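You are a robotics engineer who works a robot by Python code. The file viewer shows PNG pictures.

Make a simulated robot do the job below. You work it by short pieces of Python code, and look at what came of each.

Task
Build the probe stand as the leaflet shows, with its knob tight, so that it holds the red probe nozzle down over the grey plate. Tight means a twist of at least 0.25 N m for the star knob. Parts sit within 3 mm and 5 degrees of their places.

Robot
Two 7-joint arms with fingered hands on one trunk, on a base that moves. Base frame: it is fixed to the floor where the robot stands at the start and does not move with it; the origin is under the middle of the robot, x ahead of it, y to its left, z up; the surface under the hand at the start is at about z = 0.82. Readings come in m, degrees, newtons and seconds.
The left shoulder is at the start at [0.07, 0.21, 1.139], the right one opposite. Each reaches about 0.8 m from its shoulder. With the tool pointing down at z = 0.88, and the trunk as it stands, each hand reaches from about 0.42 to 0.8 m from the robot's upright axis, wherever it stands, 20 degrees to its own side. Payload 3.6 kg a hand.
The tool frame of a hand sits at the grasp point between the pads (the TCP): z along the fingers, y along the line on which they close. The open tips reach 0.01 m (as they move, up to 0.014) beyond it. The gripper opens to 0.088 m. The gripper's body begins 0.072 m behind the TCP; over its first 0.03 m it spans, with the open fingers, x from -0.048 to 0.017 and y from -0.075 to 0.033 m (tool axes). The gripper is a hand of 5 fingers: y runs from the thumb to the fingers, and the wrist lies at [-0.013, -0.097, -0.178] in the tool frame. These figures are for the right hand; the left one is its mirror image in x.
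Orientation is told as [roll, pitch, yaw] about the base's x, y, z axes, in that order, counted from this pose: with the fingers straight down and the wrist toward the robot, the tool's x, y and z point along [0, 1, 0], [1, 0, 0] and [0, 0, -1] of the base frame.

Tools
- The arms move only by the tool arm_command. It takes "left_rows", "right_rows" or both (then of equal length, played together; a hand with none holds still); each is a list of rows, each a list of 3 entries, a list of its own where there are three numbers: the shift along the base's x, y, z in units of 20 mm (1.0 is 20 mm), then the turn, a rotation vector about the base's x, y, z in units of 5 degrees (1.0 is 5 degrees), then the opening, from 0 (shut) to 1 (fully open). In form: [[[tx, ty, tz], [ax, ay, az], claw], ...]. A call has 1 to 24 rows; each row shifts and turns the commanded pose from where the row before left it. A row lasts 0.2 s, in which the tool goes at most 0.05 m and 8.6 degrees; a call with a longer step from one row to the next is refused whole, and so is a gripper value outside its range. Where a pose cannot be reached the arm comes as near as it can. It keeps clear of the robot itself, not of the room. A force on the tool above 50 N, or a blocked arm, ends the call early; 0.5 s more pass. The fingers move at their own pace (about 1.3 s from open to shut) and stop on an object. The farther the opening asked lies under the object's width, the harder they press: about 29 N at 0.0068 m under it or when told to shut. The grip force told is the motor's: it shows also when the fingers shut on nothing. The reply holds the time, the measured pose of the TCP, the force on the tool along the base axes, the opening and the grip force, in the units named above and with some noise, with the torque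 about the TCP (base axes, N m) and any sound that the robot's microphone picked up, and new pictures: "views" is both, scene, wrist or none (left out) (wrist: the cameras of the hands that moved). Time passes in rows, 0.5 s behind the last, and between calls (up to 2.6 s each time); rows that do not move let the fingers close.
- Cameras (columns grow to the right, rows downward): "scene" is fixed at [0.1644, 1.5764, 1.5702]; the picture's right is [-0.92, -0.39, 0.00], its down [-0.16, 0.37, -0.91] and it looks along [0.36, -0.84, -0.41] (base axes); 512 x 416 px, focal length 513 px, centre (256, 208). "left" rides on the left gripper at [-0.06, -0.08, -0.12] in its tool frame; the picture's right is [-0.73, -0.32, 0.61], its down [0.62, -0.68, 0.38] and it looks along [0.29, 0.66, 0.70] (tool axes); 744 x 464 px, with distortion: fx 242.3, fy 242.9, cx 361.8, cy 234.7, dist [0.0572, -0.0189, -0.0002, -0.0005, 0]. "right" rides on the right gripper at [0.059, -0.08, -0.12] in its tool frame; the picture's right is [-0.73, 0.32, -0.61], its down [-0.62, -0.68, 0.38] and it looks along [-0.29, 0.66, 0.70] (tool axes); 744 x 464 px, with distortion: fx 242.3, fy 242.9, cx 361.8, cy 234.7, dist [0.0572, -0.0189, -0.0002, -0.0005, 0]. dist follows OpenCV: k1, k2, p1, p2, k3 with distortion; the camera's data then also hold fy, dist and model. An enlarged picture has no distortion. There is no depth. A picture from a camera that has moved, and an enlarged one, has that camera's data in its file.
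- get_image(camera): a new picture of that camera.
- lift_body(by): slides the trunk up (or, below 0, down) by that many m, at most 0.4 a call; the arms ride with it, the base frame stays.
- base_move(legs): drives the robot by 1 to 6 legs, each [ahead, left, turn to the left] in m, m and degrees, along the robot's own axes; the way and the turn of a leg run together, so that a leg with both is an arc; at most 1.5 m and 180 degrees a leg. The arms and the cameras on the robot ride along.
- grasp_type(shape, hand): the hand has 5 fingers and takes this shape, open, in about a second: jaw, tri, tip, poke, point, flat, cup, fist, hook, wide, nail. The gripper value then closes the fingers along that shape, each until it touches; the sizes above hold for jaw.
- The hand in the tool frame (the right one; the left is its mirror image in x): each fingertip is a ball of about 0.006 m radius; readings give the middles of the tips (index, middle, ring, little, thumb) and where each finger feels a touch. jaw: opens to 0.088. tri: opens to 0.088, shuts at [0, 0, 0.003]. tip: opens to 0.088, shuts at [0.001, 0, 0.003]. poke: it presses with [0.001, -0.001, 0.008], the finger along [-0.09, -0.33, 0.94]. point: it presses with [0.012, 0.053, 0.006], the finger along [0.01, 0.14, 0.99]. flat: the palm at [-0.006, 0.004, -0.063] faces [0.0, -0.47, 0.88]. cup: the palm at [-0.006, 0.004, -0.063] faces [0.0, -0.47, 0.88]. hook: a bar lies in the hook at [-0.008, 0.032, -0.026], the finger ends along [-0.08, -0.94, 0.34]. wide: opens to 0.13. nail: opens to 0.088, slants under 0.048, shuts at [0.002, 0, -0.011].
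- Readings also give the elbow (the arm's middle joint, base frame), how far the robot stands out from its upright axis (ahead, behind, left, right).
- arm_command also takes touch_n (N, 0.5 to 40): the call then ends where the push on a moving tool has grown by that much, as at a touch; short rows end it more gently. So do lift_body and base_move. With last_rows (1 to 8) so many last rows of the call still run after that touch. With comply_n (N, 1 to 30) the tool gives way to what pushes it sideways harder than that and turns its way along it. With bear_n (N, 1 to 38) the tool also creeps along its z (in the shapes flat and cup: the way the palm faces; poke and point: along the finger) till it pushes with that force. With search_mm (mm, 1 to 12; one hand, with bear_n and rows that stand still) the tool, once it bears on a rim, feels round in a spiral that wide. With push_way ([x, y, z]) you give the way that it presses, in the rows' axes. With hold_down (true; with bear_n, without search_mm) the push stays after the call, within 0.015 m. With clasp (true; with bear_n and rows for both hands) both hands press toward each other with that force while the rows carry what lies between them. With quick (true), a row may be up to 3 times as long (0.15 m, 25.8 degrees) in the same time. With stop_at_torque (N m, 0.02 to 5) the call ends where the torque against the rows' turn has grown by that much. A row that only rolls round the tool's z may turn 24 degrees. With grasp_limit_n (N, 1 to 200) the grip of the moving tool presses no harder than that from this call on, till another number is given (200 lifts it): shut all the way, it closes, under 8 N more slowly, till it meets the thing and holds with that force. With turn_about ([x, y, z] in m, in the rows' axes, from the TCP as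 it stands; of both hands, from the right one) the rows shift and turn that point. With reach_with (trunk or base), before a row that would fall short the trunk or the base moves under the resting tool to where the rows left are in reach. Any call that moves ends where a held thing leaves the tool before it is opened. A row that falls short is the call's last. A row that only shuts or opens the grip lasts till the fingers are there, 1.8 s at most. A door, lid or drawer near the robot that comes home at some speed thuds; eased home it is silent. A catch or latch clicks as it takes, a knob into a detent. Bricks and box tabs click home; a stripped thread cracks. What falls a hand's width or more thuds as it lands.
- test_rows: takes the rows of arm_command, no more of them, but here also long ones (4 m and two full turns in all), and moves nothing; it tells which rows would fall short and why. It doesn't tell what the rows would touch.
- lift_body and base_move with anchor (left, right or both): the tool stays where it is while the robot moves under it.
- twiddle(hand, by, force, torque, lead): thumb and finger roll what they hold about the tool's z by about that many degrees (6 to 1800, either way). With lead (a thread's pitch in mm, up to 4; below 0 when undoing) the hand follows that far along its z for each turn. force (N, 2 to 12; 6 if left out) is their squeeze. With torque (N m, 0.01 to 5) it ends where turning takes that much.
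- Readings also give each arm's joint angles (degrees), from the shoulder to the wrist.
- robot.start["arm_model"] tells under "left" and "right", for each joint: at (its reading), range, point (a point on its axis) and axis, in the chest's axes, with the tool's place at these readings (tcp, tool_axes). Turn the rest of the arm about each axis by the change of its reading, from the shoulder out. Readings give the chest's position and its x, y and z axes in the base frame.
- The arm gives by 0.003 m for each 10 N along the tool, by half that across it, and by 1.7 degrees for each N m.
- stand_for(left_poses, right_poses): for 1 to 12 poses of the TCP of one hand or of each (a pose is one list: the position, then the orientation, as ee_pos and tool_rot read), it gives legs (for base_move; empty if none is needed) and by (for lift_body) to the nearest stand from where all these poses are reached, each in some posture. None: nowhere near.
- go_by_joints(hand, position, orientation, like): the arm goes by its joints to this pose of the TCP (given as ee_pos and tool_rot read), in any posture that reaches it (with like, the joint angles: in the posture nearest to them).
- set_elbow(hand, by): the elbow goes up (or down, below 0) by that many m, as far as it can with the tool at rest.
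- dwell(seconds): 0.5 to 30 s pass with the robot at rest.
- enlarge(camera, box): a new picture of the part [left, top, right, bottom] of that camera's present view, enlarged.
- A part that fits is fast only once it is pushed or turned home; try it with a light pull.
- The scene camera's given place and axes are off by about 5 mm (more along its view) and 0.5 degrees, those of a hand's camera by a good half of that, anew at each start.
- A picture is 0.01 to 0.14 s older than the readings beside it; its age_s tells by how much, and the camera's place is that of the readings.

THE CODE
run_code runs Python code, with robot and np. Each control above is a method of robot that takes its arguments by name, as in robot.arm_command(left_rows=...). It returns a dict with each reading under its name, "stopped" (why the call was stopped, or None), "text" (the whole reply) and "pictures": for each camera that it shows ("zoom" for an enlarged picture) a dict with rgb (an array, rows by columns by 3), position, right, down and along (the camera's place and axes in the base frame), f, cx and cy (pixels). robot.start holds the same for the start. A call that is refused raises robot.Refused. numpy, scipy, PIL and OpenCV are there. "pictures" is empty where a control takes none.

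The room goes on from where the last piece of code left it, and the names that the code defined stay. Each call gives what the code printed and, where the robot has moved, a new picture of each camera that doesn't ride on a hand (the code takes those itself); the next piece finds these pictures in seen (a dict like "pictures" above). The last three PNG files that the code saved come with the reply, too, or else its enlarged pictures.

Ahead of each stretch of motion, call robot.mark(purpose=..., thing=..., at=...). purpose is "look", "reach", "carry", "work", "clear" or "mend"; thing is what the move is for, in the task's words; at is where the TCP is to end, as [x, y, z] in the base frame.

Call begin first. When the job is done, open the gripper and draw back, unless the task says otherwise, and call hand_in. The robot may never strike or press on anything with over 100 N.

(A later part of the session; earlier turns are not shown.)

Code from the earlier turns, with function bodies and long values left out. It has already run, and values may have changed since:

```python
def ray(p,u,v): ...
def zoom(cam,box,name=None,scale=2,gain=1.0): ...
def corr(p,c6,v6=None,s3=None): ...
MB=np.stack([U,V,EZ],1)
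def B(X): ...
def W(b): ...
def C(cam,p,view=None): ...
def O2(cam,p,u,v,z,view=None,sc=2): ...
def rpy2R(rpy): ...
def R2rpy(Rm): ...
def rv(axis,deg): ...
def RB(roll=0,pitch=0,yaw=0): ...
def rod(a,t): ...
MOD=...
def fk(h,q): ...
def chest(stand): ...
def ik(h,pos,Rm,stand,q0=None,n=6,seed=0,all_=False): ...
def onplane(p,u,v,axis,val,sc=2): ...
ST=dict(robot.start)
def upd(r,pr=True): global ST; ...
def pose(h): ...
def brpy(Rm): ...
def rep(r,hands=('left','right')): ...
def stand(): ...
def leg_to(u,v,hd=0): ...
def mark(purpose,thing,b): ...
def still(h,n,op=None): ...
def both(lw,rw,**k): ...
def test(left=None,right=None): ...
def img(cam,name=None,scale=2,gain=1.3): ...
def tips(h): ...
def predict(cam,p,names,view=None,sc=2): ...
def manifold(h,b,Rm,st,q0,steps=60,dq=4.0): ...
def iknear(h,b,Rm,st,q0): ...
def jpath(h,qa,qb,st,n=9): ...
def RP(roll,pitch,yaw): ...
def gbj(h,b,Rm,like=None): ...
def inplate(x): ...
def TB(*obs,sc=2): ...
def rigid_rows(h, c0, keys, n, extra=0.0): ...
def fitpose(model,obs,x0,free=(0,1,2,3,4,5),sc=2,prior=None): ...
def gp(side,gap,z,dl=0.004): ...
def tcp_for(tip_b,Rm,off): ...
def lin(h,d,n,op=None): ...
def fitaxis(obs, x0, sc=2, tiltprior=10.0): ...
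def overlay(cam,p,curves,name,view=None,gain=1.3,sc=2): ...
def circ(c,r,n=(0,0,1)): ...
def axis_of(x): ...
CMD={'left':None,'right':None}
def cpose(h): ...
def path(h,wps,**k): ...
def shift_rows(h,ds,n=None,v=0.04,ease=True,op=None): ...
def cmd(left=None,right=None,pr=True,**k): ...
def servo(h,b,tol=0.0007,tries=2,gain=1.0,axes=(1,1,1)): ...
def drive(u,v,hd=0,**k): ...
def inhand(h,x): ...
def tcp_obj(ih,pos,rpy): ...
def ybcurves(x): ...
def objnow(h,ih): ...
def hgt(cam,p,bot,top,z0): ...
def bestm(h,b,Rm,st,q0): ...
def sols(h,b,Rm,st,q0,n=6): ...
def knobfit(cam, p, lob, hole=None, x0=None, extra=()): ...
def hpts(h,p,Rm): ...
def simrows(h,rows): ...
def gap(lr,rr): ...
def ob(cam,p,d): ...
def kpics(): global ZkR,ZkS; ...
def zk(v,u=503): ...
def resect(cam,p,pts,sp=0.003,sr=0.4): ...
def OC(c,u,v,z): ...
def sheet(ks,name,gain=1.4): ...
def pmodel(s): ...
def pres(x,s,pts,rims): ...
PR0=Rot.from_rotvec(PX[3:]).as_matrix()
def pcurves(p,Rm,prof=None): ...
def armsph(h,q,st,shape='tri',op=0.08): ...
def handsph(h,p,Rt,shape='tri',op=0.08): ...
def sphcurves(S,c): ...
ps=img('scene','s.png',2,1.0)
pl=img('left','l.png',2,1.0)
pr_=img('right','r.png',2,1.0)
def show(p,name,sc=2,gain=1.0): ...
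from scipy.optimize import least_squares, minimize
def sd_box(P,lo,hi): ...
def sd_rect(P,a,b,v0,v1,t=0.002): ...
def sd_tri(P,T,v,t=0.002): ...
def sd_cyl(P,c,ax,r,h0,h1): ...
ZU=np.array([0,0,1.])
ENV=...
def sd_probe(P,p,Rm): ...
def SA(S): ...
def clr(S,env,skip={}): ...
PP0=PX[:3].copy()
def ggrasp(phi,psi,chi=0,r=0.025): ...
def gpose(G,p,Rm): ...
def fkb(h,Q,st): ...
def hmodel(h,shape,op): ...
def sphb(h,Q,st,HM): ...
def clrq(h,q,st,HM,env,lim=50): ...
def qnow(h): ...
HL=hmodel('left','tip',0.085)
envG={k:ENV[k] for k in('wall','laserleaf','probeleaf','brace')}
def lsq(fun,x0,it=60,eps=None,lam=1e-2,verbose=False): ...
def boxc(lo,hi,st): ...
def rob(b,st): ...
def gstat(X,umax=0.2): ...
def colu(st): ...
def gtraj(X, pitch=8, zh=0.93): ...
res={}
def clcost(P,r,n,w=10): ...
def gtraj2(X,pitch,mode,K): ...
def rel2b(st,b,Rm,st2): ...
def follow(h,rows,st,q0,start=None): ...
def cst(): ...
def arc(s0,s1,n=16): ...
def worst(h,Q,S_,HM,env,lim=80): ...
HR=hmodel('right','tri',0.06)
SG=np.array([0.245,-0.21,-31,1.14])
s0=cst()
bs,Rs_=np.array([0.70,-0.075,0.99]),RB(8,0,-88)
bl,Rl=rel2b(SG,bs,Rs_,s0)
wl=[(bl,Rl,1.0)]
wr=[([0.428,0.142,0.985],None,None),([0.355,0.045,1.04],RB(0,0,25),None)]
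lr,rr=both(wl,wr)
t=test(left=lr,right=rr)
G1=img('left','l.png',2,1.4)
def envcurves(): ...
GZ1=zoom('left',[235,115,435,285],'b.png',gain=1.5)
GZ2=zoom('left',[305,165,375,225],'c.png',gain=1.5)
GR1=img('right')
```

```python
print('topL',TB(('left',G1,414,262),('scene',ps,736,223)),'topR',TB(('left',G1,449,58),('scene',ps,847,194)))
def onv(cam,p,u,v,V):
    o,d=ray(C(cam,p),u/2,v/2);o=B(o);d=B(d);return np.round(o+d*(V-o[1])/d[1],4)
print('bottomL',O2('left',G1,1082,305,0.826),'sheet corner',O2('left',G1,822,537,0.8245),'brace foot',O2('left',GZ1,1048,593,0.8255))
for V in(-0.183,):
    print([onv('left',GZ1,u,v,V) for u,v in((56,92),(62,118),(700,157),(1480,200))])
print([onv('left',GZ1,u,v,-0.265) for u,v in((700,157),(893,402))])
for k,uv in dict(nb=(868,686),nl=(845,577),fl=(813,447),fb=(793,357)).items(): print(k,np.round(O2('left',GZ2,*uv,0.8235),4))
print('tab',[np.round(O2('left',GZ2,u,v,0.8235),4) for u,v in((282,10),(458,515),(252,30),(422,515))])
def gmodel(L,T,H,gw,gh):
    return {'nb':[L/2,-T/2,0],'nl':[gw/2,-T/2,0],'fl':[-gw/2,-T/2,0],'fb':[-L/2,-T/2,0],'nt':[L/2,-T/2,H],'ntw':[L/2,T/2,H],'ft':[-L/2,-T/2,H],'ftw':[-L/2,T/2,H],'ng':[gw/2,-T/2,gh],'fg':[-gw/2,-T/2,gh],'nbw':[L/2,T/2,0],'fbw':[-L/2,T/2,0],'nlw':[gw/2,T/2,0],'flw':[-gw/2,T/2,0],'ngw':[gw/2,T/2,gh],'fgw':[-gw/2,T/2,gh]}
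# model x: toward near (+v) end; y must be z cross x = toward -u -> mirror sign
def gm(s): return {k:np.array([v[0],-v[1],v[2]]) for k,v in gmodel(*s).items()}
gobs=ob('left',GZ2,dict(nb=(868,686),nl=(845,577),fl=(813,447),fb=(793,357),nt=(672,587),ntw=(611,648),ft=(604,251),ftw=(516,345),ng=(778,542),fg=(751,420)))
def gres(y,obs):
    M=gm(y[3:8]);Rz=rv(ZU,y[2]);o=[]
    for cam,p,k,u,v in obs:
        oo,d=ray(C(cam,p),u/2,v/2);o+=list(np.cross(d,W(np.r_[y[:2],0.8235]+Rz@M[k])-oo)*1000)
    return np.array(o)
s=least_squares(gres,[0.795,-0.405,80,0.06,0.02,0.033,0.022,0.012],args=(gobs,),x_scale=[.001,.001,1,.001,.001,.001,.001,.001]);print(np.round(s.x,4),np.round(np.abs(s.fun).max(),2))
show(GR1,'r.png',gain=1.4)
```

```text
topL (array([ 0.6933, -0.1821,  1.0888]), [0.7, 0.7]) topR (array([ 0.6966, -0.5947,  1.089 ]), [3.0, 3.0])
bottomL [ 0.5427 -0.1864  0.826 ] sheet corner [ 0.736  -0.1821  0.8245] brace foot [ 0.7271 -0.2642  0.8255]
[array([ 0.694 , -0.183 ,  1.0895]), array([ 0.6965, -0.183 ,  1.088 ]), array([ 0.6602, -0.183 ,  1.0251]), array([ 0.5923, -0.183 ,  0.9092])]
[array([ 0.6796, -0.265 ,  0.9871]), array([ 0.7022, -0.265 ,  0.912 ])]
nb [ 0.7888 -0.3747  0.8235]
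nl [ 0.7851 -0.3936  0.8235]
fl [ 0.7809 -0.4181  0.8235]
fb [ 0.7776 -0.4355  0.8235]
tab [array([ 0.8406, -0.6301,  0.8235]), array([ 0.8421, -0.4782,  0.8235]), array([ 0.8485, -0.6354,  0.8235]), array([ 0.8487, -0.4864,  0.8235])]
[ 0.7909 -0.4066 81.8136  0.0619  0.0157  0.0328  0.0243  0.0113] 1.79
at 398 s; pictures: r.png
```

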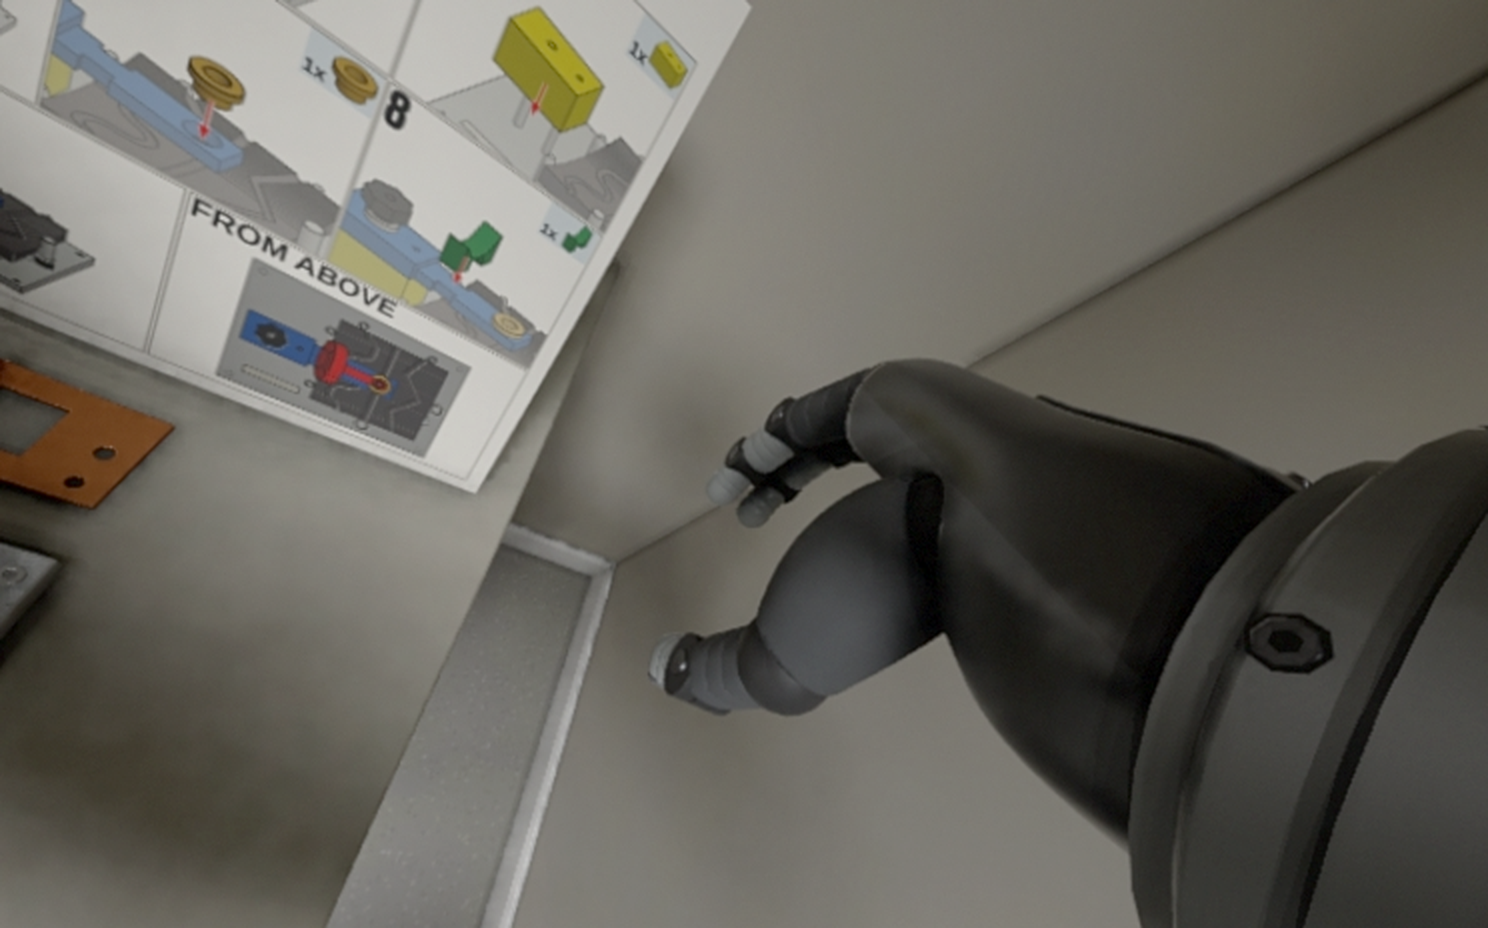

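```python
ENV['probeleaf']=lambda P:sd_rect(P,(0.5425,0.8245),(0.695,1.0895),-0.60,-0.182)
ENV['brace']=lambda P:np.minimum(sd_tri(P,[(0.5425,0.8235),(0.7276,0.8235),(0.665,1.036)],-0.266),sd_tri(P,[(0.5425,0.8235),(0.7276,0.8235),(0.665,1.036)],-0.515))
for k in('probeleaf','brace'): envG[k]=ENV[k]
GC=np.array([0.793,-0.407,0.8235]);GY=np.array([-0.181,-0.983,0]);GY/=np.linalg.norm(GY)
def sd_green(P,c=None,yaw=79.6):
    Q=(P-(GC if c is None else c))@rv(ZU,yaw);return sd_box(Q,[-0.031,-0.01,0],[0.031,0.01,0.033])
SG=cst();q0=qnow('left');p,Rt,pp,aa=fkb('left',q0,SG);print(p[0],B(pose('left')[0]),brpy(MB@Rt[0]))
def gt3(X,pitch,K,st,wel=0):
    n=len(X);Qs=np.degrees(X).reshape(n,K,7);lo,hi=MOD['left']['rng'].T;o=[]
    yy=GY*np.cos(np.radians(pitch))-ZU*np.sin(np.radians(pitch));ps_=[];Rs=[]
    for i in range(K):
        for t in ((0,0.5) if i<K-1 else (0,)):
            Q=Qs[:,i] if t==0 else Qs[:,i]*(1-t)+Qs[:,i+1]*t
            P,r,nm,p,Rt,pp=sphb('left',Q,st,HL)
            if t==0: ps_.append(p);Rs.append(Rt);o.append(np.maximum(0,25-np.minimum(Q-lo,hi-Q))*0.2)
            if i==0 and t==0: o+=[(p+0.003*Rt[:,:,2]-GC-[0,0,0.019])*3000,(Rt[:,:,1]-yy)*600]
            o+=clcost(P,r,n,6)
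            o.append(np.maximum(0,(0.005 if i<2 else 0.016)-(sd_green(P[:,:9].reshape(-1,3)).reshape(n,-1)-r[:9]))*1500)
    o+=[(ps_[1]-GC-[-0.002,0.001,0.04])*600,(ps_[2][:,1:2]+0.40)*500]
    for i in range(3,K): o.append((ps_[i][:,1:2]-(-0.40+(i-2)*0.20/(K-3)))*500)
    o.append((np.diff(Qs,axis=1)*0.05).reshape(n,-1));o.append((np.diff(np.stack(Rs,1),axis=1)*8).reshape(n,-1));o.append((np.diff(np.stack(ps_,1)[:,2:],n=2,axis=1)*100).reshape(n,-1))
    return np.concatenate(o,1)
K=8
for pitch in(0,7):
    q=np.array([70,40,-80,90,70,-50,-20.]);qs=[]
    for i in range(K):
        b=GC+([0,0,0.02] if i==0 else [0,0,0.04] if i==1 else [-0.005,(i-2)*0.04,0.065]);q,_=iknear('left',b,RP(18,0,-105),SG,q);qs.append(q)
    x,c=lsq(lambda X:gt3(X,pitch,K,SG),np.radians(qs).ravel(),it=60)
    Qs=np.degrees(x).reshape(K,7);print(pitch,round(c,1));res[pitch]=Qs
    for i,q in enumerate(Qs):
        p,Rt,pp,aa=fkb('left',q,SG);print('  ',np.round(q),'tcp',np.round(p[0],3),'rpy',np.round(brpy(MB@Rt[0])),'elbow',np.round(pp[0,3],2),clrq('left',q,SG,HL,envG,45))
```

```text
[ 0.6971 -0.0971  0.9879] [ 0.6973 -0.0991  0.9882] [  7.9496  -0.3874 -89.7155]
0 173.5
   [ 54.  44. -61.  96.  67. -54. -29.] tcp [ 0.792 -0.407  0.845] rpy [  17.    0. -100.] elbow [ 0.68 -0.03  1.01] {'brace': (11, 'cam'), 'wall': (16, 'wrist'), 'probeleaf': (23, 'fore')}
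   [ 57.  44. -62.  96.  73. -57. -46.] tcp [ 0.791 -0.407  0.863] rpy [  23.    3. -114.] elbow [ 0.69 -0.03  1.02] {'wall': (12, 'wrist'), 'brace': (12, 'cam'), 'probeleaf': (19, 'fore')}
   [ 60.  50. -68.  99.  84. -48. -61.] tcp [ 0.785 -0.4    0.872] rpy [  29.    1. -124.] elbow [ 0.69 -0.    1.04] {'wall': (12, 'wrist'), 'brace': (14, 'cam'), 'probeleaf': (23, 'fore')}
   [ 80.  62. -98. 107.  97. -26. -65.] tcp [ 0.783 -0.36   0.875] rpy [  33.   -4. -122.] elbow [0.68 0.05 1.1 ] {'wall': (20, 'wrist'), 'probeleaf': (29, 'fore'), 'brace': (29, 'cam'), 'laserleaf': (35, 'elbow')}
   [  83.   70. -104.  112.   98.  -19.  -64.] tcp [ 0.782 -0.32   0.88 ] rpy [  33.   -7. -117.] elbow [0.67 0.09 1.11] {'probeleaf': (27, 'wrist'), 'wall': (31, 'wrist'), 'brace': (35, 'palm')}
   [ 79.  78. -98. 116.  98. -22. -63.] tcp [ 0.783 -0.28   0.888] rpy [  32.   -8. -113.] elbow [0.64 0.12 1.11] {'probeleaf': (28, 'wrist'), 'brace': (31, 'knuck'), 'wall': (36, 'tip')}
   [ 74.  85. -91. 120.  98. -25. -64.] tcp [ 0.782 -0.24   0.897] rpy [  32.   -6. -110.] elbow [0.61 0.15 1.12] {'brace': (38, 'knuck'), 'wall': (39, 'tip'), 'probeleaf': (42, 'wrist')}
   [ 71.  92. -87. 122. 102. -28. -68.] tcp [ 0.781 -0.2    0.906] rpy [  31.   -4. -109.] elbow [0.59 0.17 1.13] {'wall': (41, 'tip')}
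7 176.4
   [ 59.  41. -65.  94.  65. -61. -27.] tcp [ 0.792 -0.407  0.845] rpy [  16.    7. -100.] elbow [ 0.69 -0.05  1.02] {'probeleaf': (14, 'fore'), 'wall': (18, 'wrist'), 'brace': (23, 'cam')}
   [ 56.  44. -60.  96.  73. -57. -48.] tcp [ 0.791 -0.406  0.863] rpy [  24.    3. -115.] elbow [ 0.68 -0.02  1.01] {'wall': (12, 'wrist'), 'brace': (12, 'cam'), 'probeleaf': (20, 'fore')}
   [ 62.  51. -71. 100.  85. -45. -62.] tcp [ 0.785 -0.4    0.872] rpy [  30.    1. -125.] elbow [0.69 0.   1.04] {'wall': (12, 'wrist'), 'brace': (14, 'cam'), 'probeleaf': (22, 'fore')}
   [ 80.  62. -99. 107.  97. -25. -65.] tcp [ 0.783 -0.36   0.874] rpy [  33.   -4. -122.] elbow [0.69 0.05 1.1 ] {'wall': (21, 'wrist'), 'probeleaf': (28, 'fore'), 'brace': (28, 'cam'), 'laserleaf': (35, 'elbow')}
   [  81.   70. -101.  112.   96.  -20.  -62.] tcp [ 0.783 -0.32   0.879] rpy [  34.   -7. -116.] elbow [0.66 0.09 1.11] {'probeleaf': (27, 'wrist'), 'wall': (32, 'wrist'), 'brace': (34, 'palm')}
   [ 73.  78. -91. 116.  95. -23. -61.] tcp [ 0.783 -0.28   0.886] rpy [  32.   -7. -113.] elbow [0.64 0.12 1.11] {'probeleaf': (27, 'wrist'), 'brace': (32, 'knuck'), 'wall': (36, 'tip')}
   [ 67.  84. -84. 120.  95. -27. -60.] tcp [ 0.782 -0.24   0.896] rpy [  31.   -5. -110.] elbow [0.62 0.14 1.12] {'brace': (38, 'knuck'), 'wall': (39, 'tip'), 'probeleaf': (39, 'wrist')}
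   [ 64.  91. -80. 122.  99. -30. -64.] tcp [ 0.781 -0.2    0.905] rpy [  30.   -3. -108.] elbow [0.59 0.17 1.13] {'wall': (41, 'tip')}
at 398 s; pictures: none, as the robot has not moved
```

```python
WG=[([0.755,-0.135,0.925],RB(20,-2,-100),None),([0.778,-0.22,0.90],RB(30,-4,-109),None),([0.782,-0.32,0.882],RB(32,-6,-117),None),([0.783,-0.365,0.877],RB(32,-3,-122),None),([0.785,-0.402,0.874],RB(29,2,-123),None),([0.790,-0.408,0.864],RB(23,4,-113),None),([0.792,-0.407,0.846],RB(17,3,-100.4),None)]
print('laser top',TB(('right',pr_,1243,175),('scene',ps,614,239)),TB(('left',pl,369,191),('scene',ps,614,239)))
for dz in(0,-0.04,-0.08,-0.12,0.1,0.2):
  for du,dv in((0,0),(0.02,-0.02)):
    st=SG+[du,dv,0,dz];p0=pose('left')[0]+W([du,dv,max(min(dz,0),-0.07)]);q1,_=iknear('left',B(p0),pose('left')[1],st,q0)
    st_=(p0,pose('left')[1]);rows=path('left',WG,start=st_,v=0.015,w=3);qq=follow('left',rows,st,q1,st_)
    print(dz,du,np.round(qq[-1]),np.round(fkb('left',qq[-1],st)[2][0,3],2),worst('left',qq,st,HL,envG,45),len(qq))
```

```text
laser top (array([0.7721, 0.0879, 1.0878]), [0.1, 0.1]) (array([0.7659, 0.0943, 1.0903]), [0.3, 0.3])
0 0 [  93.   43. -115.   95.   83.  -30.  -17.] [ 0.71 -0.05  1.14] {'probeleaf': (0, 'fore', 39), 'brace': (10, 'cam', 30), 'wall': (15, 'wrist', 28), 'laserleaf': (42, 'elbow', 24)} 40
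0 0.02 [  93.   48. -115.  103.   75.  -31.  -11.] [ 0.73 -0.05  1.14] {'probeleaf': (10, 'fore', 38), 'brace': (10, 'cam', 29), 'wall': (15, 'wrist', 27), 'laserleaf': (36, 'elbow', 24)} 39
-0.04 0 [  95.   45. -110.   98.   85.  -36.  -18.] [ 0.71 -0.04  1.11] {'probeleaf': (5, 'fore', 36), 'brace': (10, 'cam', 29), 'wall': (15, 'wrist', 27), 'laserleaf': (27, 'elbow', 23)} 39
-0.04 0.02 [  96.   50. -111.  105.   80.  -37.  -13.] [ 0.73 -0.04  1.11] {'brace': (10, 'cam', 29), 'probeleaf': (12, 'fore', 32), 'wall': (15, 'wrist', 27), 'laserleaf': (21, 'elbow', 24)} 39
-0.08 0 [  97.   47. -106.   99.   88.  -42.  -20.] [ 0.71 -0.03  1.08] {'brace': (10, 'cam', 29), 'laserleaf': (11, 'elbow', 23), 'probeleaf': (12, 'fore', 32), 'wall': (15, 'wrist', 27), 'probe': (38, 'tip', 0)} 39
-0.08 0.02 [  98.   51. -106.  106.   84.  -42.  -15.] [ 0.73 -0.03  1.08] {'laserleaf': (6, 'elbow', 23), 'brace': (10, 'cam', 29), 'wall': (15, 'wrist', 27), 'probeleaf': (17, 'fore', 32)} 39
-0.12 0 [  99.   48. -100.   99.   90.  -48.  -21.] [ 0.71 -0.03  1.05] {'laserleaf': (-4, 'elbow', 23), 'brace': (10, 'cam', 29), 'wall': (15, 'wrist', 27), 'probeleaf': (19, 'fore', 32), 'probe': (38, 'tip', 0)} 39
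-0.12 0.02 [ 100.   52. -101.  107.   87.  -48.  -17.] [ 0.72 -0.03  1.05] {'laserleaf': (-10, 'elbow', 23), 'brace': (10, 'cam', 29), 'wall': (15, 'wrist', 27), 'probeleaf': (23, 'wrist', 19)} 39
short 0.010772154088580461
short 0.01776949111746746
short 0.018829214306268438
0.1 0 [  99.   24. -148.   85.  135.    2.  -52.] [ 0.71 -0.14  1.25] {'probeleaf': (9, 'fore', 27), 'brace': (10, 'cam', 30), 'wall': (16, 'wrist', 30)} 40
short 0.011174521566139302
short 0.016344670883676592
short 0.014866359838886765
short 0.012560674710299286
short 0.01634050716259157
short 0.022087158740076992
short 0.026777542714957758
short 0.029153547793701023
0.1 0.02 [ 100.   27. -148.   93.  165.    6.  -84.] [ 0.73 -0.15  1.26] {'brace': (10, 'cam', 29), 'wall': (16, 'wrist', 27), 'probeleaf': (16, 'fore', 25)} 39
0.2 0 [  77.   23. -137.   66.  165.   -1.  -94.] [ 0.7  -0.14  1.25] {'probeleaf': (4, 'fore', 26), 'brace': (10, 'cam', 30), 'wall': (24, 'curl', 39)} 40
0.2 0.02 [  78.   27. -138.   75.  165.    4.  -96.] [ 0.72 -0.14  1.26] {'brace': (10, 'cam', 29), 'probeleaf': (11, 'fore', 24), 'wall': (24, 'curl', 38)} 39
at 398 s; pictures: none, as the robot has not moved
```

```python
rows=path('left',WG[:3],v=0.025,w=5);qq=follow('left',rows,SG,qnow('left'));print(len(rows),worst('left',qq,SG,HL,envG,60),np.round(qq[-1]))
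t=test(left=rows)
if 'every row' in t['text']:
    mark('reach','green rest',WG[2][0]);cmd(left=rows)
    print(np.round(B(ST['left_elbow']),3),clrq('left',qnow('left'),cst(),HL,envG,60))
    G2=img('left','l.png',2,1.6); overlay('left',G2,envcurves()[1:3],'a.png',gain=1.6)
    SZ=zoom('scene',[300,70,440,190],'b.png',gain=1.4)
```

```text
15 {'probeleaf': (24, 'wrist', 12), 'wall': (29, 'wrist', 14), 'brace': (32, 'knuck', 11), 'laserleaf': (52, 'elbow', 14)} [  89.   69. -109.  112.   99.  -20.  -63.]
test: every row is in reach
left fingertips at the last pose, as now bent (base frame): [[0.543, -0.645, 0.885], [0.576, -0.598, 0.918], [0.585, -0.601, 0.932], [0.59, -0.604, 0.941], [0.619, -0.583, 0.876]]
t 401.7 stopped: None
  left [ 0.7815 -0.3212  0.8809] [  31.8   -6.  -117.2] F [ 0.1 -0.5  0.9] T [-0.03 -0.    0.  ] op 0.0869 gf 0.0 q [  84.   69. -105.  112.   99.  -21.  -64.]
   left joints allow a turn about the tool's z of [200.0, 0.0]
   lag mm left [-0.5 -1.2 -1.1]
[0.665 0.082 1.121] {'probeleaf': (26, 'wrist'), 'wall': (28, 'wrist'), 'brace': (37, 'palm'), 'laserleaf': (53, 'elbow')}
at 402 s; pictures: scene, l.png, a.png, b.png
```

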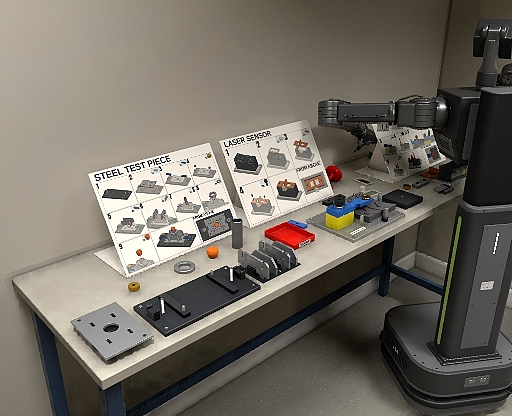

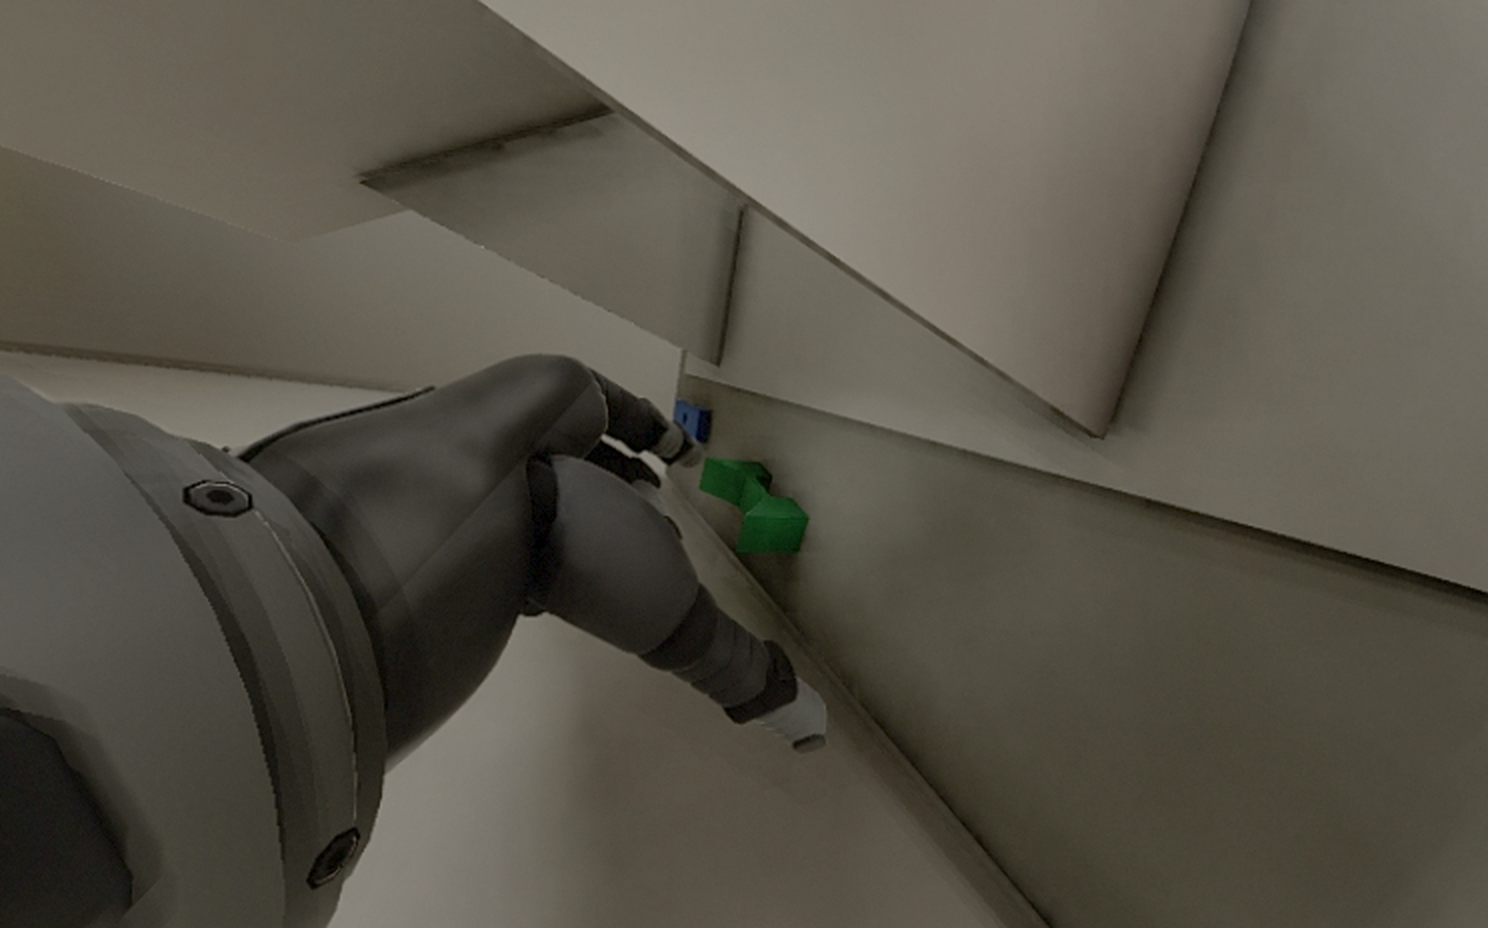

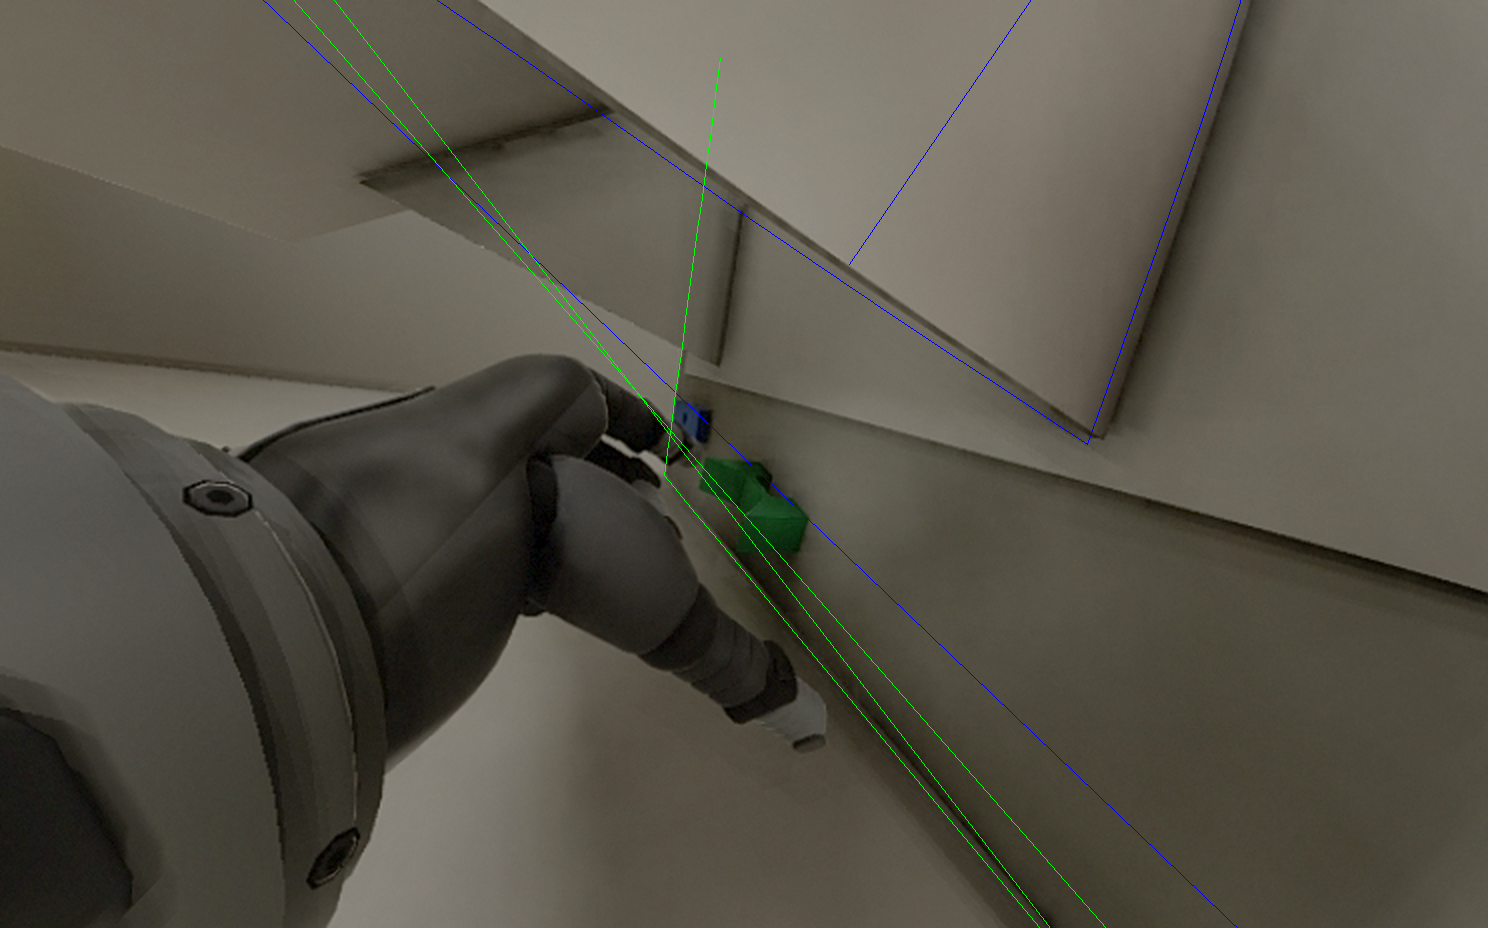

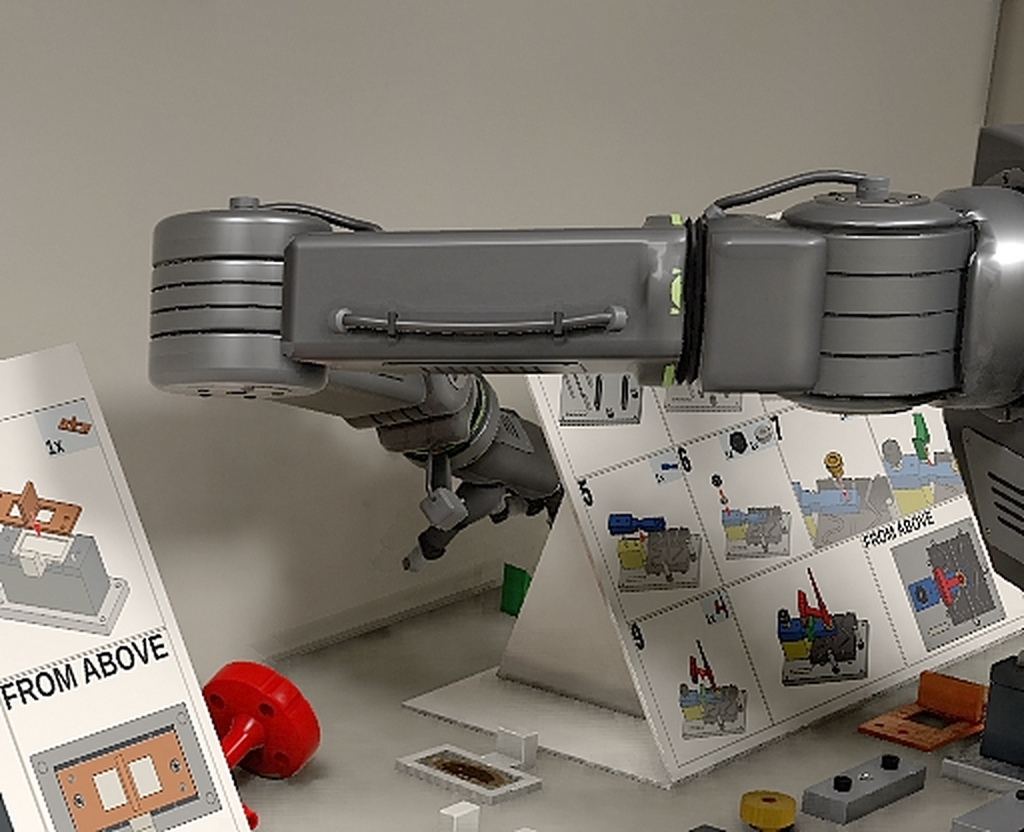

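```python
GZ3=zoom('left',[335,215,425,290],'b.png',gain=1.7)
S_=armsph('left',qnow('left'),cst(),'tip',0.087)
overlay('scene',SZ,sphcurves([s for s in S_ if s[2] in('cam','wrist','flange','tip','elbow')],C('scene',SZ)),'a.png',gain=1.4)
```

```text
at 402 s; pictures: b.png, a.png
```

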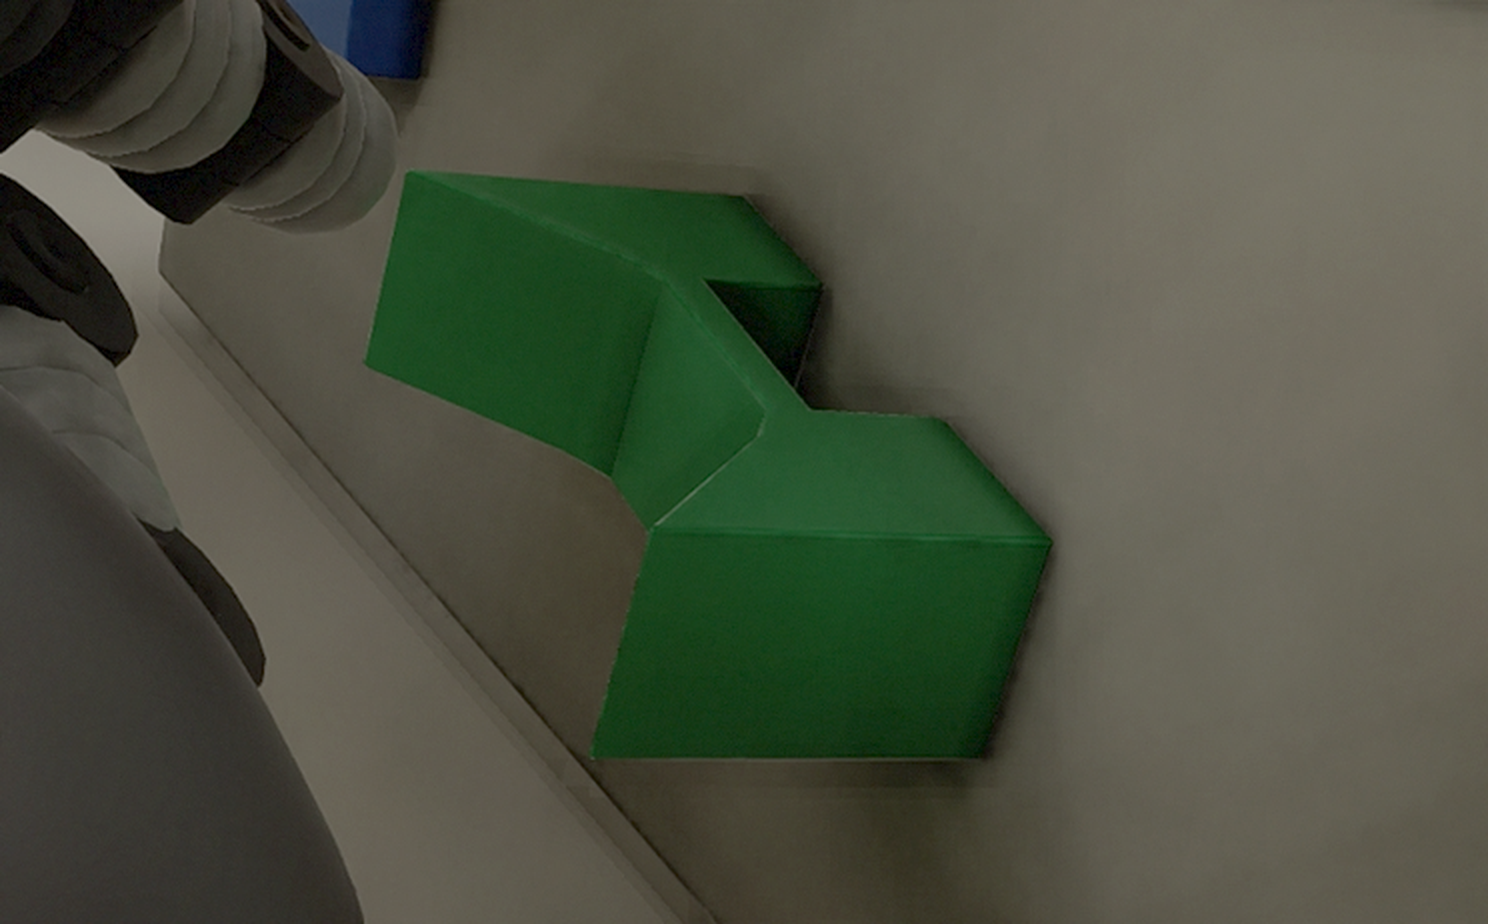

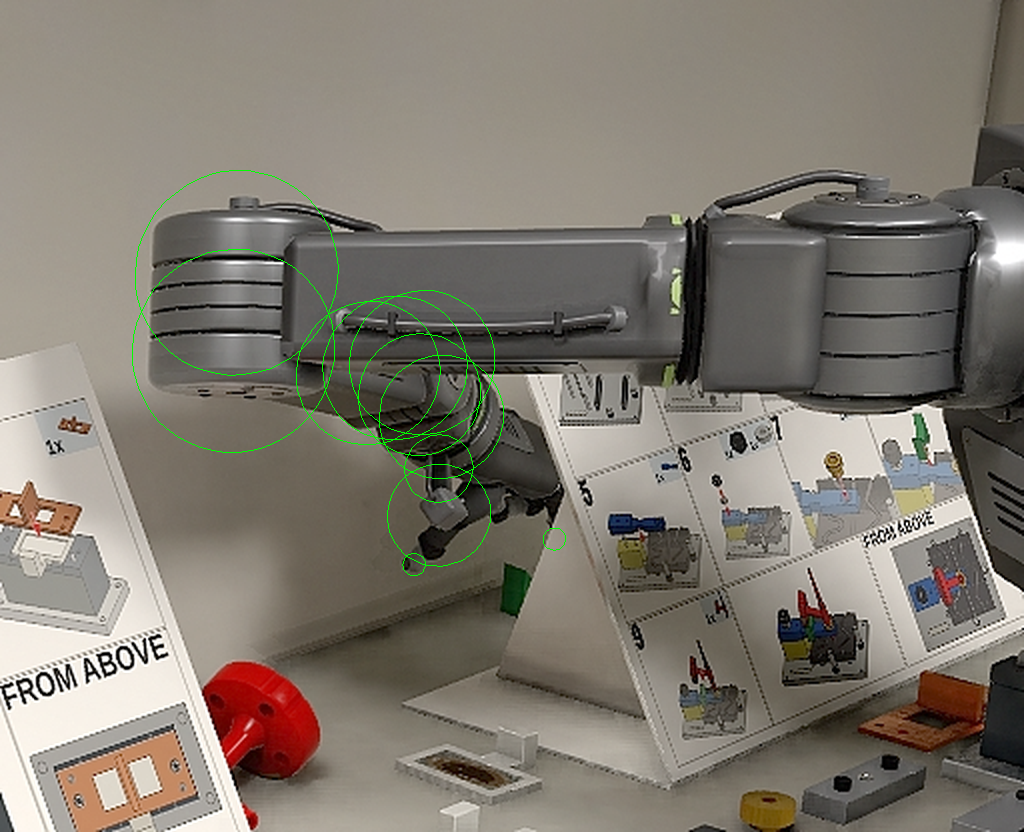

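```python
gobs2=ob('left',GZ3,dict(nb=(1051,541),nl=(944,420),fl=(822,286),fb=(746,196),nt=(652,527),ntw=(592,758),ft=(408,171),ftw=(365,364),ng=(810,410),fg=(706,280),nbw=(985,758)))
s=least_squares(gres,[0.795,-0.405,80,0.06,0.02,0.033,0.022,0.012],args=(gobs2,),x_scale=[.001,.001,1,.001,.001,.001,.001,.001]);print(np.round(s.x,4),np.round(np.abs(s.fun).max(),2))
GS=s.x[3:8]
go1=[o for o in gobs if o[2]!='ntw']
s1=least_squares(gres,s.x,args=(go1,),x_scale=[.001,.001,1,.001,.001,.001,.001,.001]);print(np.round(s1.x,4),np.round(np.abs(s1.fun).max(),2))
s2=least_squares(gres,s.x,args=(go1+gobs2,),x_scale=[.001,.001,1,.001,.001,.001,.001,.001]);print(np.round(s2.x,4),np.round(np.abs(s2.fun).max(),2))
for k,uv in dict(nb=(1051,541),nl=(944,420),fl=(822,286),fb=(746,196),nbw=(985,758)).items(): print(k,np.round(O2('left',GZ3,*uv,0.8235),4))
print([(k,TB(('left',GZ2,*a[3:]),('left',GZ3,*b[3:]))) for a in go1 for b in gobs2 if (k:=a[2])==b[2]])
print('wall',[np.round(O2('left',GZ3,u,v,0.8235),4) for u,v in((160,270),(715,915),(160,312),(680,918))])
```

```text
[ 0.7905 -0.4025 80.0824  0.062   0.0195  0.033   0.0238  0.0118] 0.32
[ 0.7928 -0.4072 79.9016  0.0621  0.0195  0.0328  0.0238  0.0113] 0.42
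[ 0.7915 -0.405  80.5329  0.0631  0.0192  0.0328  0.024   0.0115] 1.76
nb [ 0.7864 -0.3705  0.8235]
nl [ 0.783  -0.389   0.8235]
fl [ 0.7789 -0.4132  0.8235]
fb [ 0.7754 -0.4309  0.8235]
nbw [ 0.8052 -0.3731  0.8235]
[('nb', (array([ 0.7905, -0.3799,  0.8183]), [1.3, 1.3])), ('nl', (array([ 0.7874, -0.4007,  0.8173]), [1.2, 1.2])), ('fl', (array([ 0.7823, -0.4234,  0.8189]), [1.2, 1.2])), ('fb', (array([ 0.7779, -0.4383,  0.8207]), [1.2, 1.2])), ('nt', (array([ 0.7908, -0.3809,  0.8517]), [0.8, 0.8])), ('ft', (array([ 0.7781, -0.4388,  0.8543]), [0.9, 0.9])), ('ftw', (array([ 0.7978, -0.443 ,  0.8538]), [0.7, 0.7])), ('ng', (array([ 0.7864, -0.3985,  0.8311]), [1.0, 1.0])), ('fg', (array([ 0.7813, -0.4188,  0.8327]), [1.1, 1.1]))]
wall [array([ 0.8382, -0.6244,  0.8235]), array([ 0.8379, -0.4107,  0.8235]), array([ 0.844 , -0.6211,  0.8235]), array([ 0.8416, -0.4172,  0.8235])]
at 402 s; pictures: none, as the robot has not moved
```

```python
def hm2(h,shape,op):
    P,r,nm=hmodel(h,shape,op);s=1 if h=='right' else -1;i=nm.index('cam');P[i]=[s*0.061,-0.085,-0.126];r[i]=0.021;r[i+1]=0.016;return P,r,nm
HL=hm2('left','tip',0.087);SG=cst();GC=np.array([0.7925,-0.407,0.8235])
for W2 in ([([0.785,-0.37,0.878],RB(31,-3,-120),None),([0.789,-0.407,0.874],RB(25,0,-112),None)],[([0.785,-0.37,0.878],RB(31,-3,-120),None),([0.790,-0.407,0.873],RB(22,-2,-108),None)]):
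    rows=path('left',W2,v=0.012,w=2.5);qq=follow('left',rows,SG,qnow('left'));print(len(rows),worst('left',qq,SG,HL,dict(envG,green=sd_green),60),np.round(qq[-1]))
    p,Rt,_,_=fkb('left',qq[-1],SG);ms=manifold('left',p[0],MB@Rt[0],SG,qq[-1],steps=30,dq=6)
    for m in ms[::3]:
        if 0.98<m[2][2]<1.16:
            st_=(W(W2[-1][0]),W2[-1][1]);r2=path('left',[([0.791,-0.407,0.862],RB(19,0,-102),None),([0.7917,-0.407,0.847],RB(18,0,-100),None)],start=st_,v=0.006,w=2);q2=follow('left',r2,SG,m[1],st_)
            print('  ',np.round(m[2],3),clrq('left',m[1],SG,HL,envG,45),'->',worst('left',q2,SG,HL,envG,40),np.round(q2[-1]))
```

```text
11 {'probeleaf': (3, 'fore', 10), 'brace': (11, 'cam', 7), 'green': (13, 'tip', 8), 'wall': (19, 'wrist', 5), 'laserleaf': (42, 'elbow', 3)} [  89.   49. -108.   99.   84.  -29.  -35.]
   [ 0.672 -0.019  1.   ] {'probeleaf': (15, 'fore'), 'brace': (16, 'cam'), 'wall': (20, 'wrist')} -> {'probeleaf': (14, 'fore', 2), 'brace': (16, 'cam', 0), 'wall': (20, 'wrist', 7)} [ 47.  41. -52.  96.  61. -58. -31.]
   [ 0.685 -0.012  1.031] {'probeleaf': (14, 'fore'), 'brace': (16, 'cam'), 'wall': (20, 'wrist')} -> {'probeleaf': (13, 'fore', 2), 'brace': (16, 'cam', 0), 'wall': (20, 'wrist', 8)} [ 56.  45. -65.  96.  66. -52. -27.]
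   [ 0.695 -0.01   1.062] {'probeleaf': (11, 'fore'), 'brace': (16, 'cam'), 'wall': (20, 'wrist')} -> {'probeleaf': (10, 'fore', 2), 'brace': (16, 'cam', 0), 'wall': (20, 'wrist', 10)} [ 65.  47. -78.  96.  69. -45. -23.]
   [ 0.702 -0.012  1.092] {'probeleaf': (7, 'fore'), 'brace': (16, 'cam'), 'wall': (20, 'wrist')} -> {'probeleaf': (6, 'fore', 2), 'brace': (16, 'cam', 0), 'wall': (20, 'wrist', 10)} [ 74.  47. -91.  96.  72. -39. -20.]
   [ 0.707 -0.018  1.122] {'probeleaf': (3, 'fore'), 'brace': (16, 'cam'), 'wall': (20, 'wrist')} -> {'probeleaf': (2, 'fore', 3), 'brace': (16, 'cam', 0), 'wall': (20, 'wrist', 0)} [  84.   47. -104.   96.   76.  -32.  -17.]
13 {'probeleaf': (5, 'fore', 12), 'brace': (10, 'cam', 8), 'green': (13, 'tip', 8), 'wall': (17, 'wrist', 12), 'laserleaf': (42, 'elbow', 3)} [  89.   49. -107.   99.   85.  -28.  -31.]
   [ 0.672 -0.019  0.999] {'wall': (17, 'wrist'), 'probeleaf': (17, 'fore'), 'brace': (17, 'cam')} -> {'probeleaf': (16, 'fore', 2), 'brace': (17, 'cam', 0), 'wall': (18, 'wrist', 0)} [ 48.  41. -53.  96.  62. -58. -31.]
   [ 0.685 -0.012  1.031] {'probeleaf': (16, 'fore'), 'wall': (17, 'wrist'), 'brace': (17, 'cam')} -> {'probeleaf': (14, 'fore', 3), 'wall': (17, 'wrist', 0), 'brace': (17, 'cam', 0)} [ 56.  45. -65.  96.  66. -51. -27.]
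   [ 0.695 -0.01   1.061] {'probeleaf': (13, 'fore'), 'wall': (17, 'wrist'), 'brace': (17, 'cam')} -> {'probeleaf': (12, 'fore', 3), 'wall': (17, 'wrist', 0), 'brace': (17, 'cam', 0)} [ 65.  47. -78.  96.  69. -45. -23.]
   [ 0.702 -0.012  1.091] {'probeleaf': (9, 'fore'), 'wall': (17, 'wrist'), 'brace': (17, 'cam')} -> {'probeleaf': (8, 'fore', 3), 'wall': (17, 'wrist', 0), 'brace': (17, 'cam', 0)} [ 75.  47. -91.  96.  73. -38. -20.]
   [ 0.707 -0.018  1.121] {'probeleaf': (5, 'fore'), 'wall': (17, 'wrist'), 'brace': (17, 'cam')} -> {'probeleaf': (3, 'fore', 3), 'wall': (17, 'wrist', 0), 'brace': (17, 'cam', 0)} [  84.   47. -105.   96.   76.  -32.  -17.]
at 402 s; pictures: none, as the robot has not moved
```

```python
W2=[([0.785,-0.37,0.878],RB(31,-4,-120),None),([0.790,-0.407,0.874],RB(22,-3,-108),None)]
W3=[([0.791,-0.407,0.862],RB(18,-2,-102),None),([0.7917,-0.407,0.847],RB(17,-2,-100),None)]
p,Rt,_,_=fkb('left',qnow('left'),SG)
for m in manifold('left',p[0],MB@Rt[0],SG,qnow('left'),steps=30,dq=6)[::2]:
    if 1.0<m[2][2]<1.13:
        rows=path('left',W2+W3,v=0.01,w=2.5);qq=follow('left',rows,SG,m[1]);print(np.round(m[2],3),worst('left',qq,SG,HL,envG,45),np.round(qq[-1]),np.round(fkb('left',qq[-1],SG)[2][0,3],3))
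```

```text
[0.634 0.084 1.016] {'brace': (11, 'cam', 9), 'wall': (16, 'wrist', 12), 'probeleaf': (17, 'fore', 13), 'laserleaf': (25, 'elbow', 3), 'probe': (35, 'elbow', 18)} [ 44.  40. -48.  96.  62. -59. -34.] [ 0.661 -0.03   0.979]
[0.641 0.087 1.035] {'brace': (11, 'cam', 9), 'wall': (16, 'wrist', 12), 'probeleaf': (17, 'fore', 13), 'laserleaf': (24, 'elbow', 3), 'probe': (43, 'elbow', 18)} [ 48.  42. -55.  96.  65. -55. -31.] [ 0.671 -0.024  0.996]
[0.647 0.089 1.052] {'brace': (11, 'cam', 9), 'wall': (16, 'wrist', 12), 'probeleaf': (17, 'fore', 13), 'laserleaf': (25, 'elbow', 3)} [ 53.  45. -62.  96.  67. -51. -29.] [ 0.679 -0.021  1.013]
[0.652 0.089 1.066] {'brace': (11, 'cam', 9), 'wall': (16, 'wrist', 12), 'probeleaf': (16, 'fore', 13), 'laserleaf': (26, 'elbow', 4)} [ 58.  46. -69.  96.  69. -47. -27.] [ 0.687 -0.019  1.032]
[0.656 0.089 1.08 ] {'brace': (11, 'cam', 9), 'probeleaf': (14, 'fore', 13), 'wall': (16, 'wrist', 12), 'laserleaf': (28, 'elbow', 4)} [ 64.  47. -78.  96.  72. -43. -25.] [ 0.693 -0.018  1.051]
[0.66  0.088 1.092] {'brace': (11, 'cam', 9), 'probeleaf': (12, 'fore', 13), 'wall': (16, 'wrist', 12), 'laserleaf': (31, 'elbow', 4)} [ 70.  48. -86.  96.  74. -39. -23.] [ 0.699 -0.02   1.07 ]
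[0.663 0.086 1.104] {'probeleaf': (9, 'fore', 14), 'brace': (11, 'cam', 9), 'wall': (16, 'wrist', 12), 'laserleaf': (34, 'elbow', 4)} [ 77.  48. -95.  96.  76. -35. -21.] [ 0.704 -0.023  1.09 ]
[0.667 0.083 1.116] {'probeleaf': (6, 'fore', 14), 'brace': (11, 'cam', 9), 'wall': (16, 'wrist', 12), 'laserleaf': (39, 'elbow', 4)} [  84.   47. -104.   96.   79.  -30.  -19.] [ 0.708 -0.028  1.111]
at 402 s; pictures: none, as the robot has not moved
```

```python
mark('reach','green rest',[0.789,-0.407,0.875])
r=upd(robot.set_elbow(hand='left',by=-0.06));CMD['left']=None;print(np.round(B(ST['left_elbow']),3))
SG=cst()
W2=[([0.786,-0.378,0.878],RB(30,-3,-121),None),([0.790,-0.407,0.875],RB(24,1,-113),None)]
rows=path('left',W2,v=0.012,w=2.5);qq=follow('left',rows,SG,qnow('left'));w_=worst('left',qq,SG,HL,dict(envG,green=sd_green),60);print(len(rows),w_,np.round(qq[-1]))
if min(v[0] for v in w_.values())>=11:
    cmd(left=rows,touch_n=4)
    print(np.round(B(ST['left_elbow']),3),clrq('left',qnow('left'),cst(),HL,envG,60))
    G3=img('left','l.png',2,1.7);GZ4=zoom('left',[320,220,500,380],'b.png',gain=1.7)
```

```text
t 403.2 stopped: None
  left [ 0.7814 -0.3211  0.8811] [  31.8   -6.  -117.2] F [ 0.8 -0.6  0.7] T [ 0.03  0.   -0.02] op 0.0869 gf 0.0 q [ 49.  68. -63. 111.  89. -34. -62.]
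  right [ 0.4607 -0.6582  1.0403] [  0.2  -0.2 -14. ] F [ 0.  -1.3  0.1] T [-0.02  0.    0.01] op 0.0455 gf 0.0 q [101.  80. -86. 134.  79. -70.  39.]
[0.649 0.092 1.064]
12 {'probeleaf': (13, 'fore', 11), 'wall': (14, 'wrist', 5), 'green': (14, 'tip', 8), 'brace': (16, 'cam', 8), 'laserleaf': (26, 'elbow', 3)} [ 60.  47. -68.  98.  75. -50. -44.]
t 407.3 stopped: None
  left [ 0.7903 -0.4079  0.8773] [  24.1    1.1 -113.2] F [-0.2  0.  -0.2] T [ 0.02 -0.01 -0.01] op 0.0869 gf 0.0 q [ 60.  48. -67.  99.  75. -51. -44.]
   left joints allow a turn about the tool's z of [160.0, -90.0]
   lag mm left [ 0.3 -0.9  2.3]
[ 0.686 -0.013  1.04 ] {'probeleaf': (13, 'fore'), 'wall': (16, 'wrist'), 'brace': (20, 'cam')}
at 407 s; pictures: scene, l.png, b.png
```

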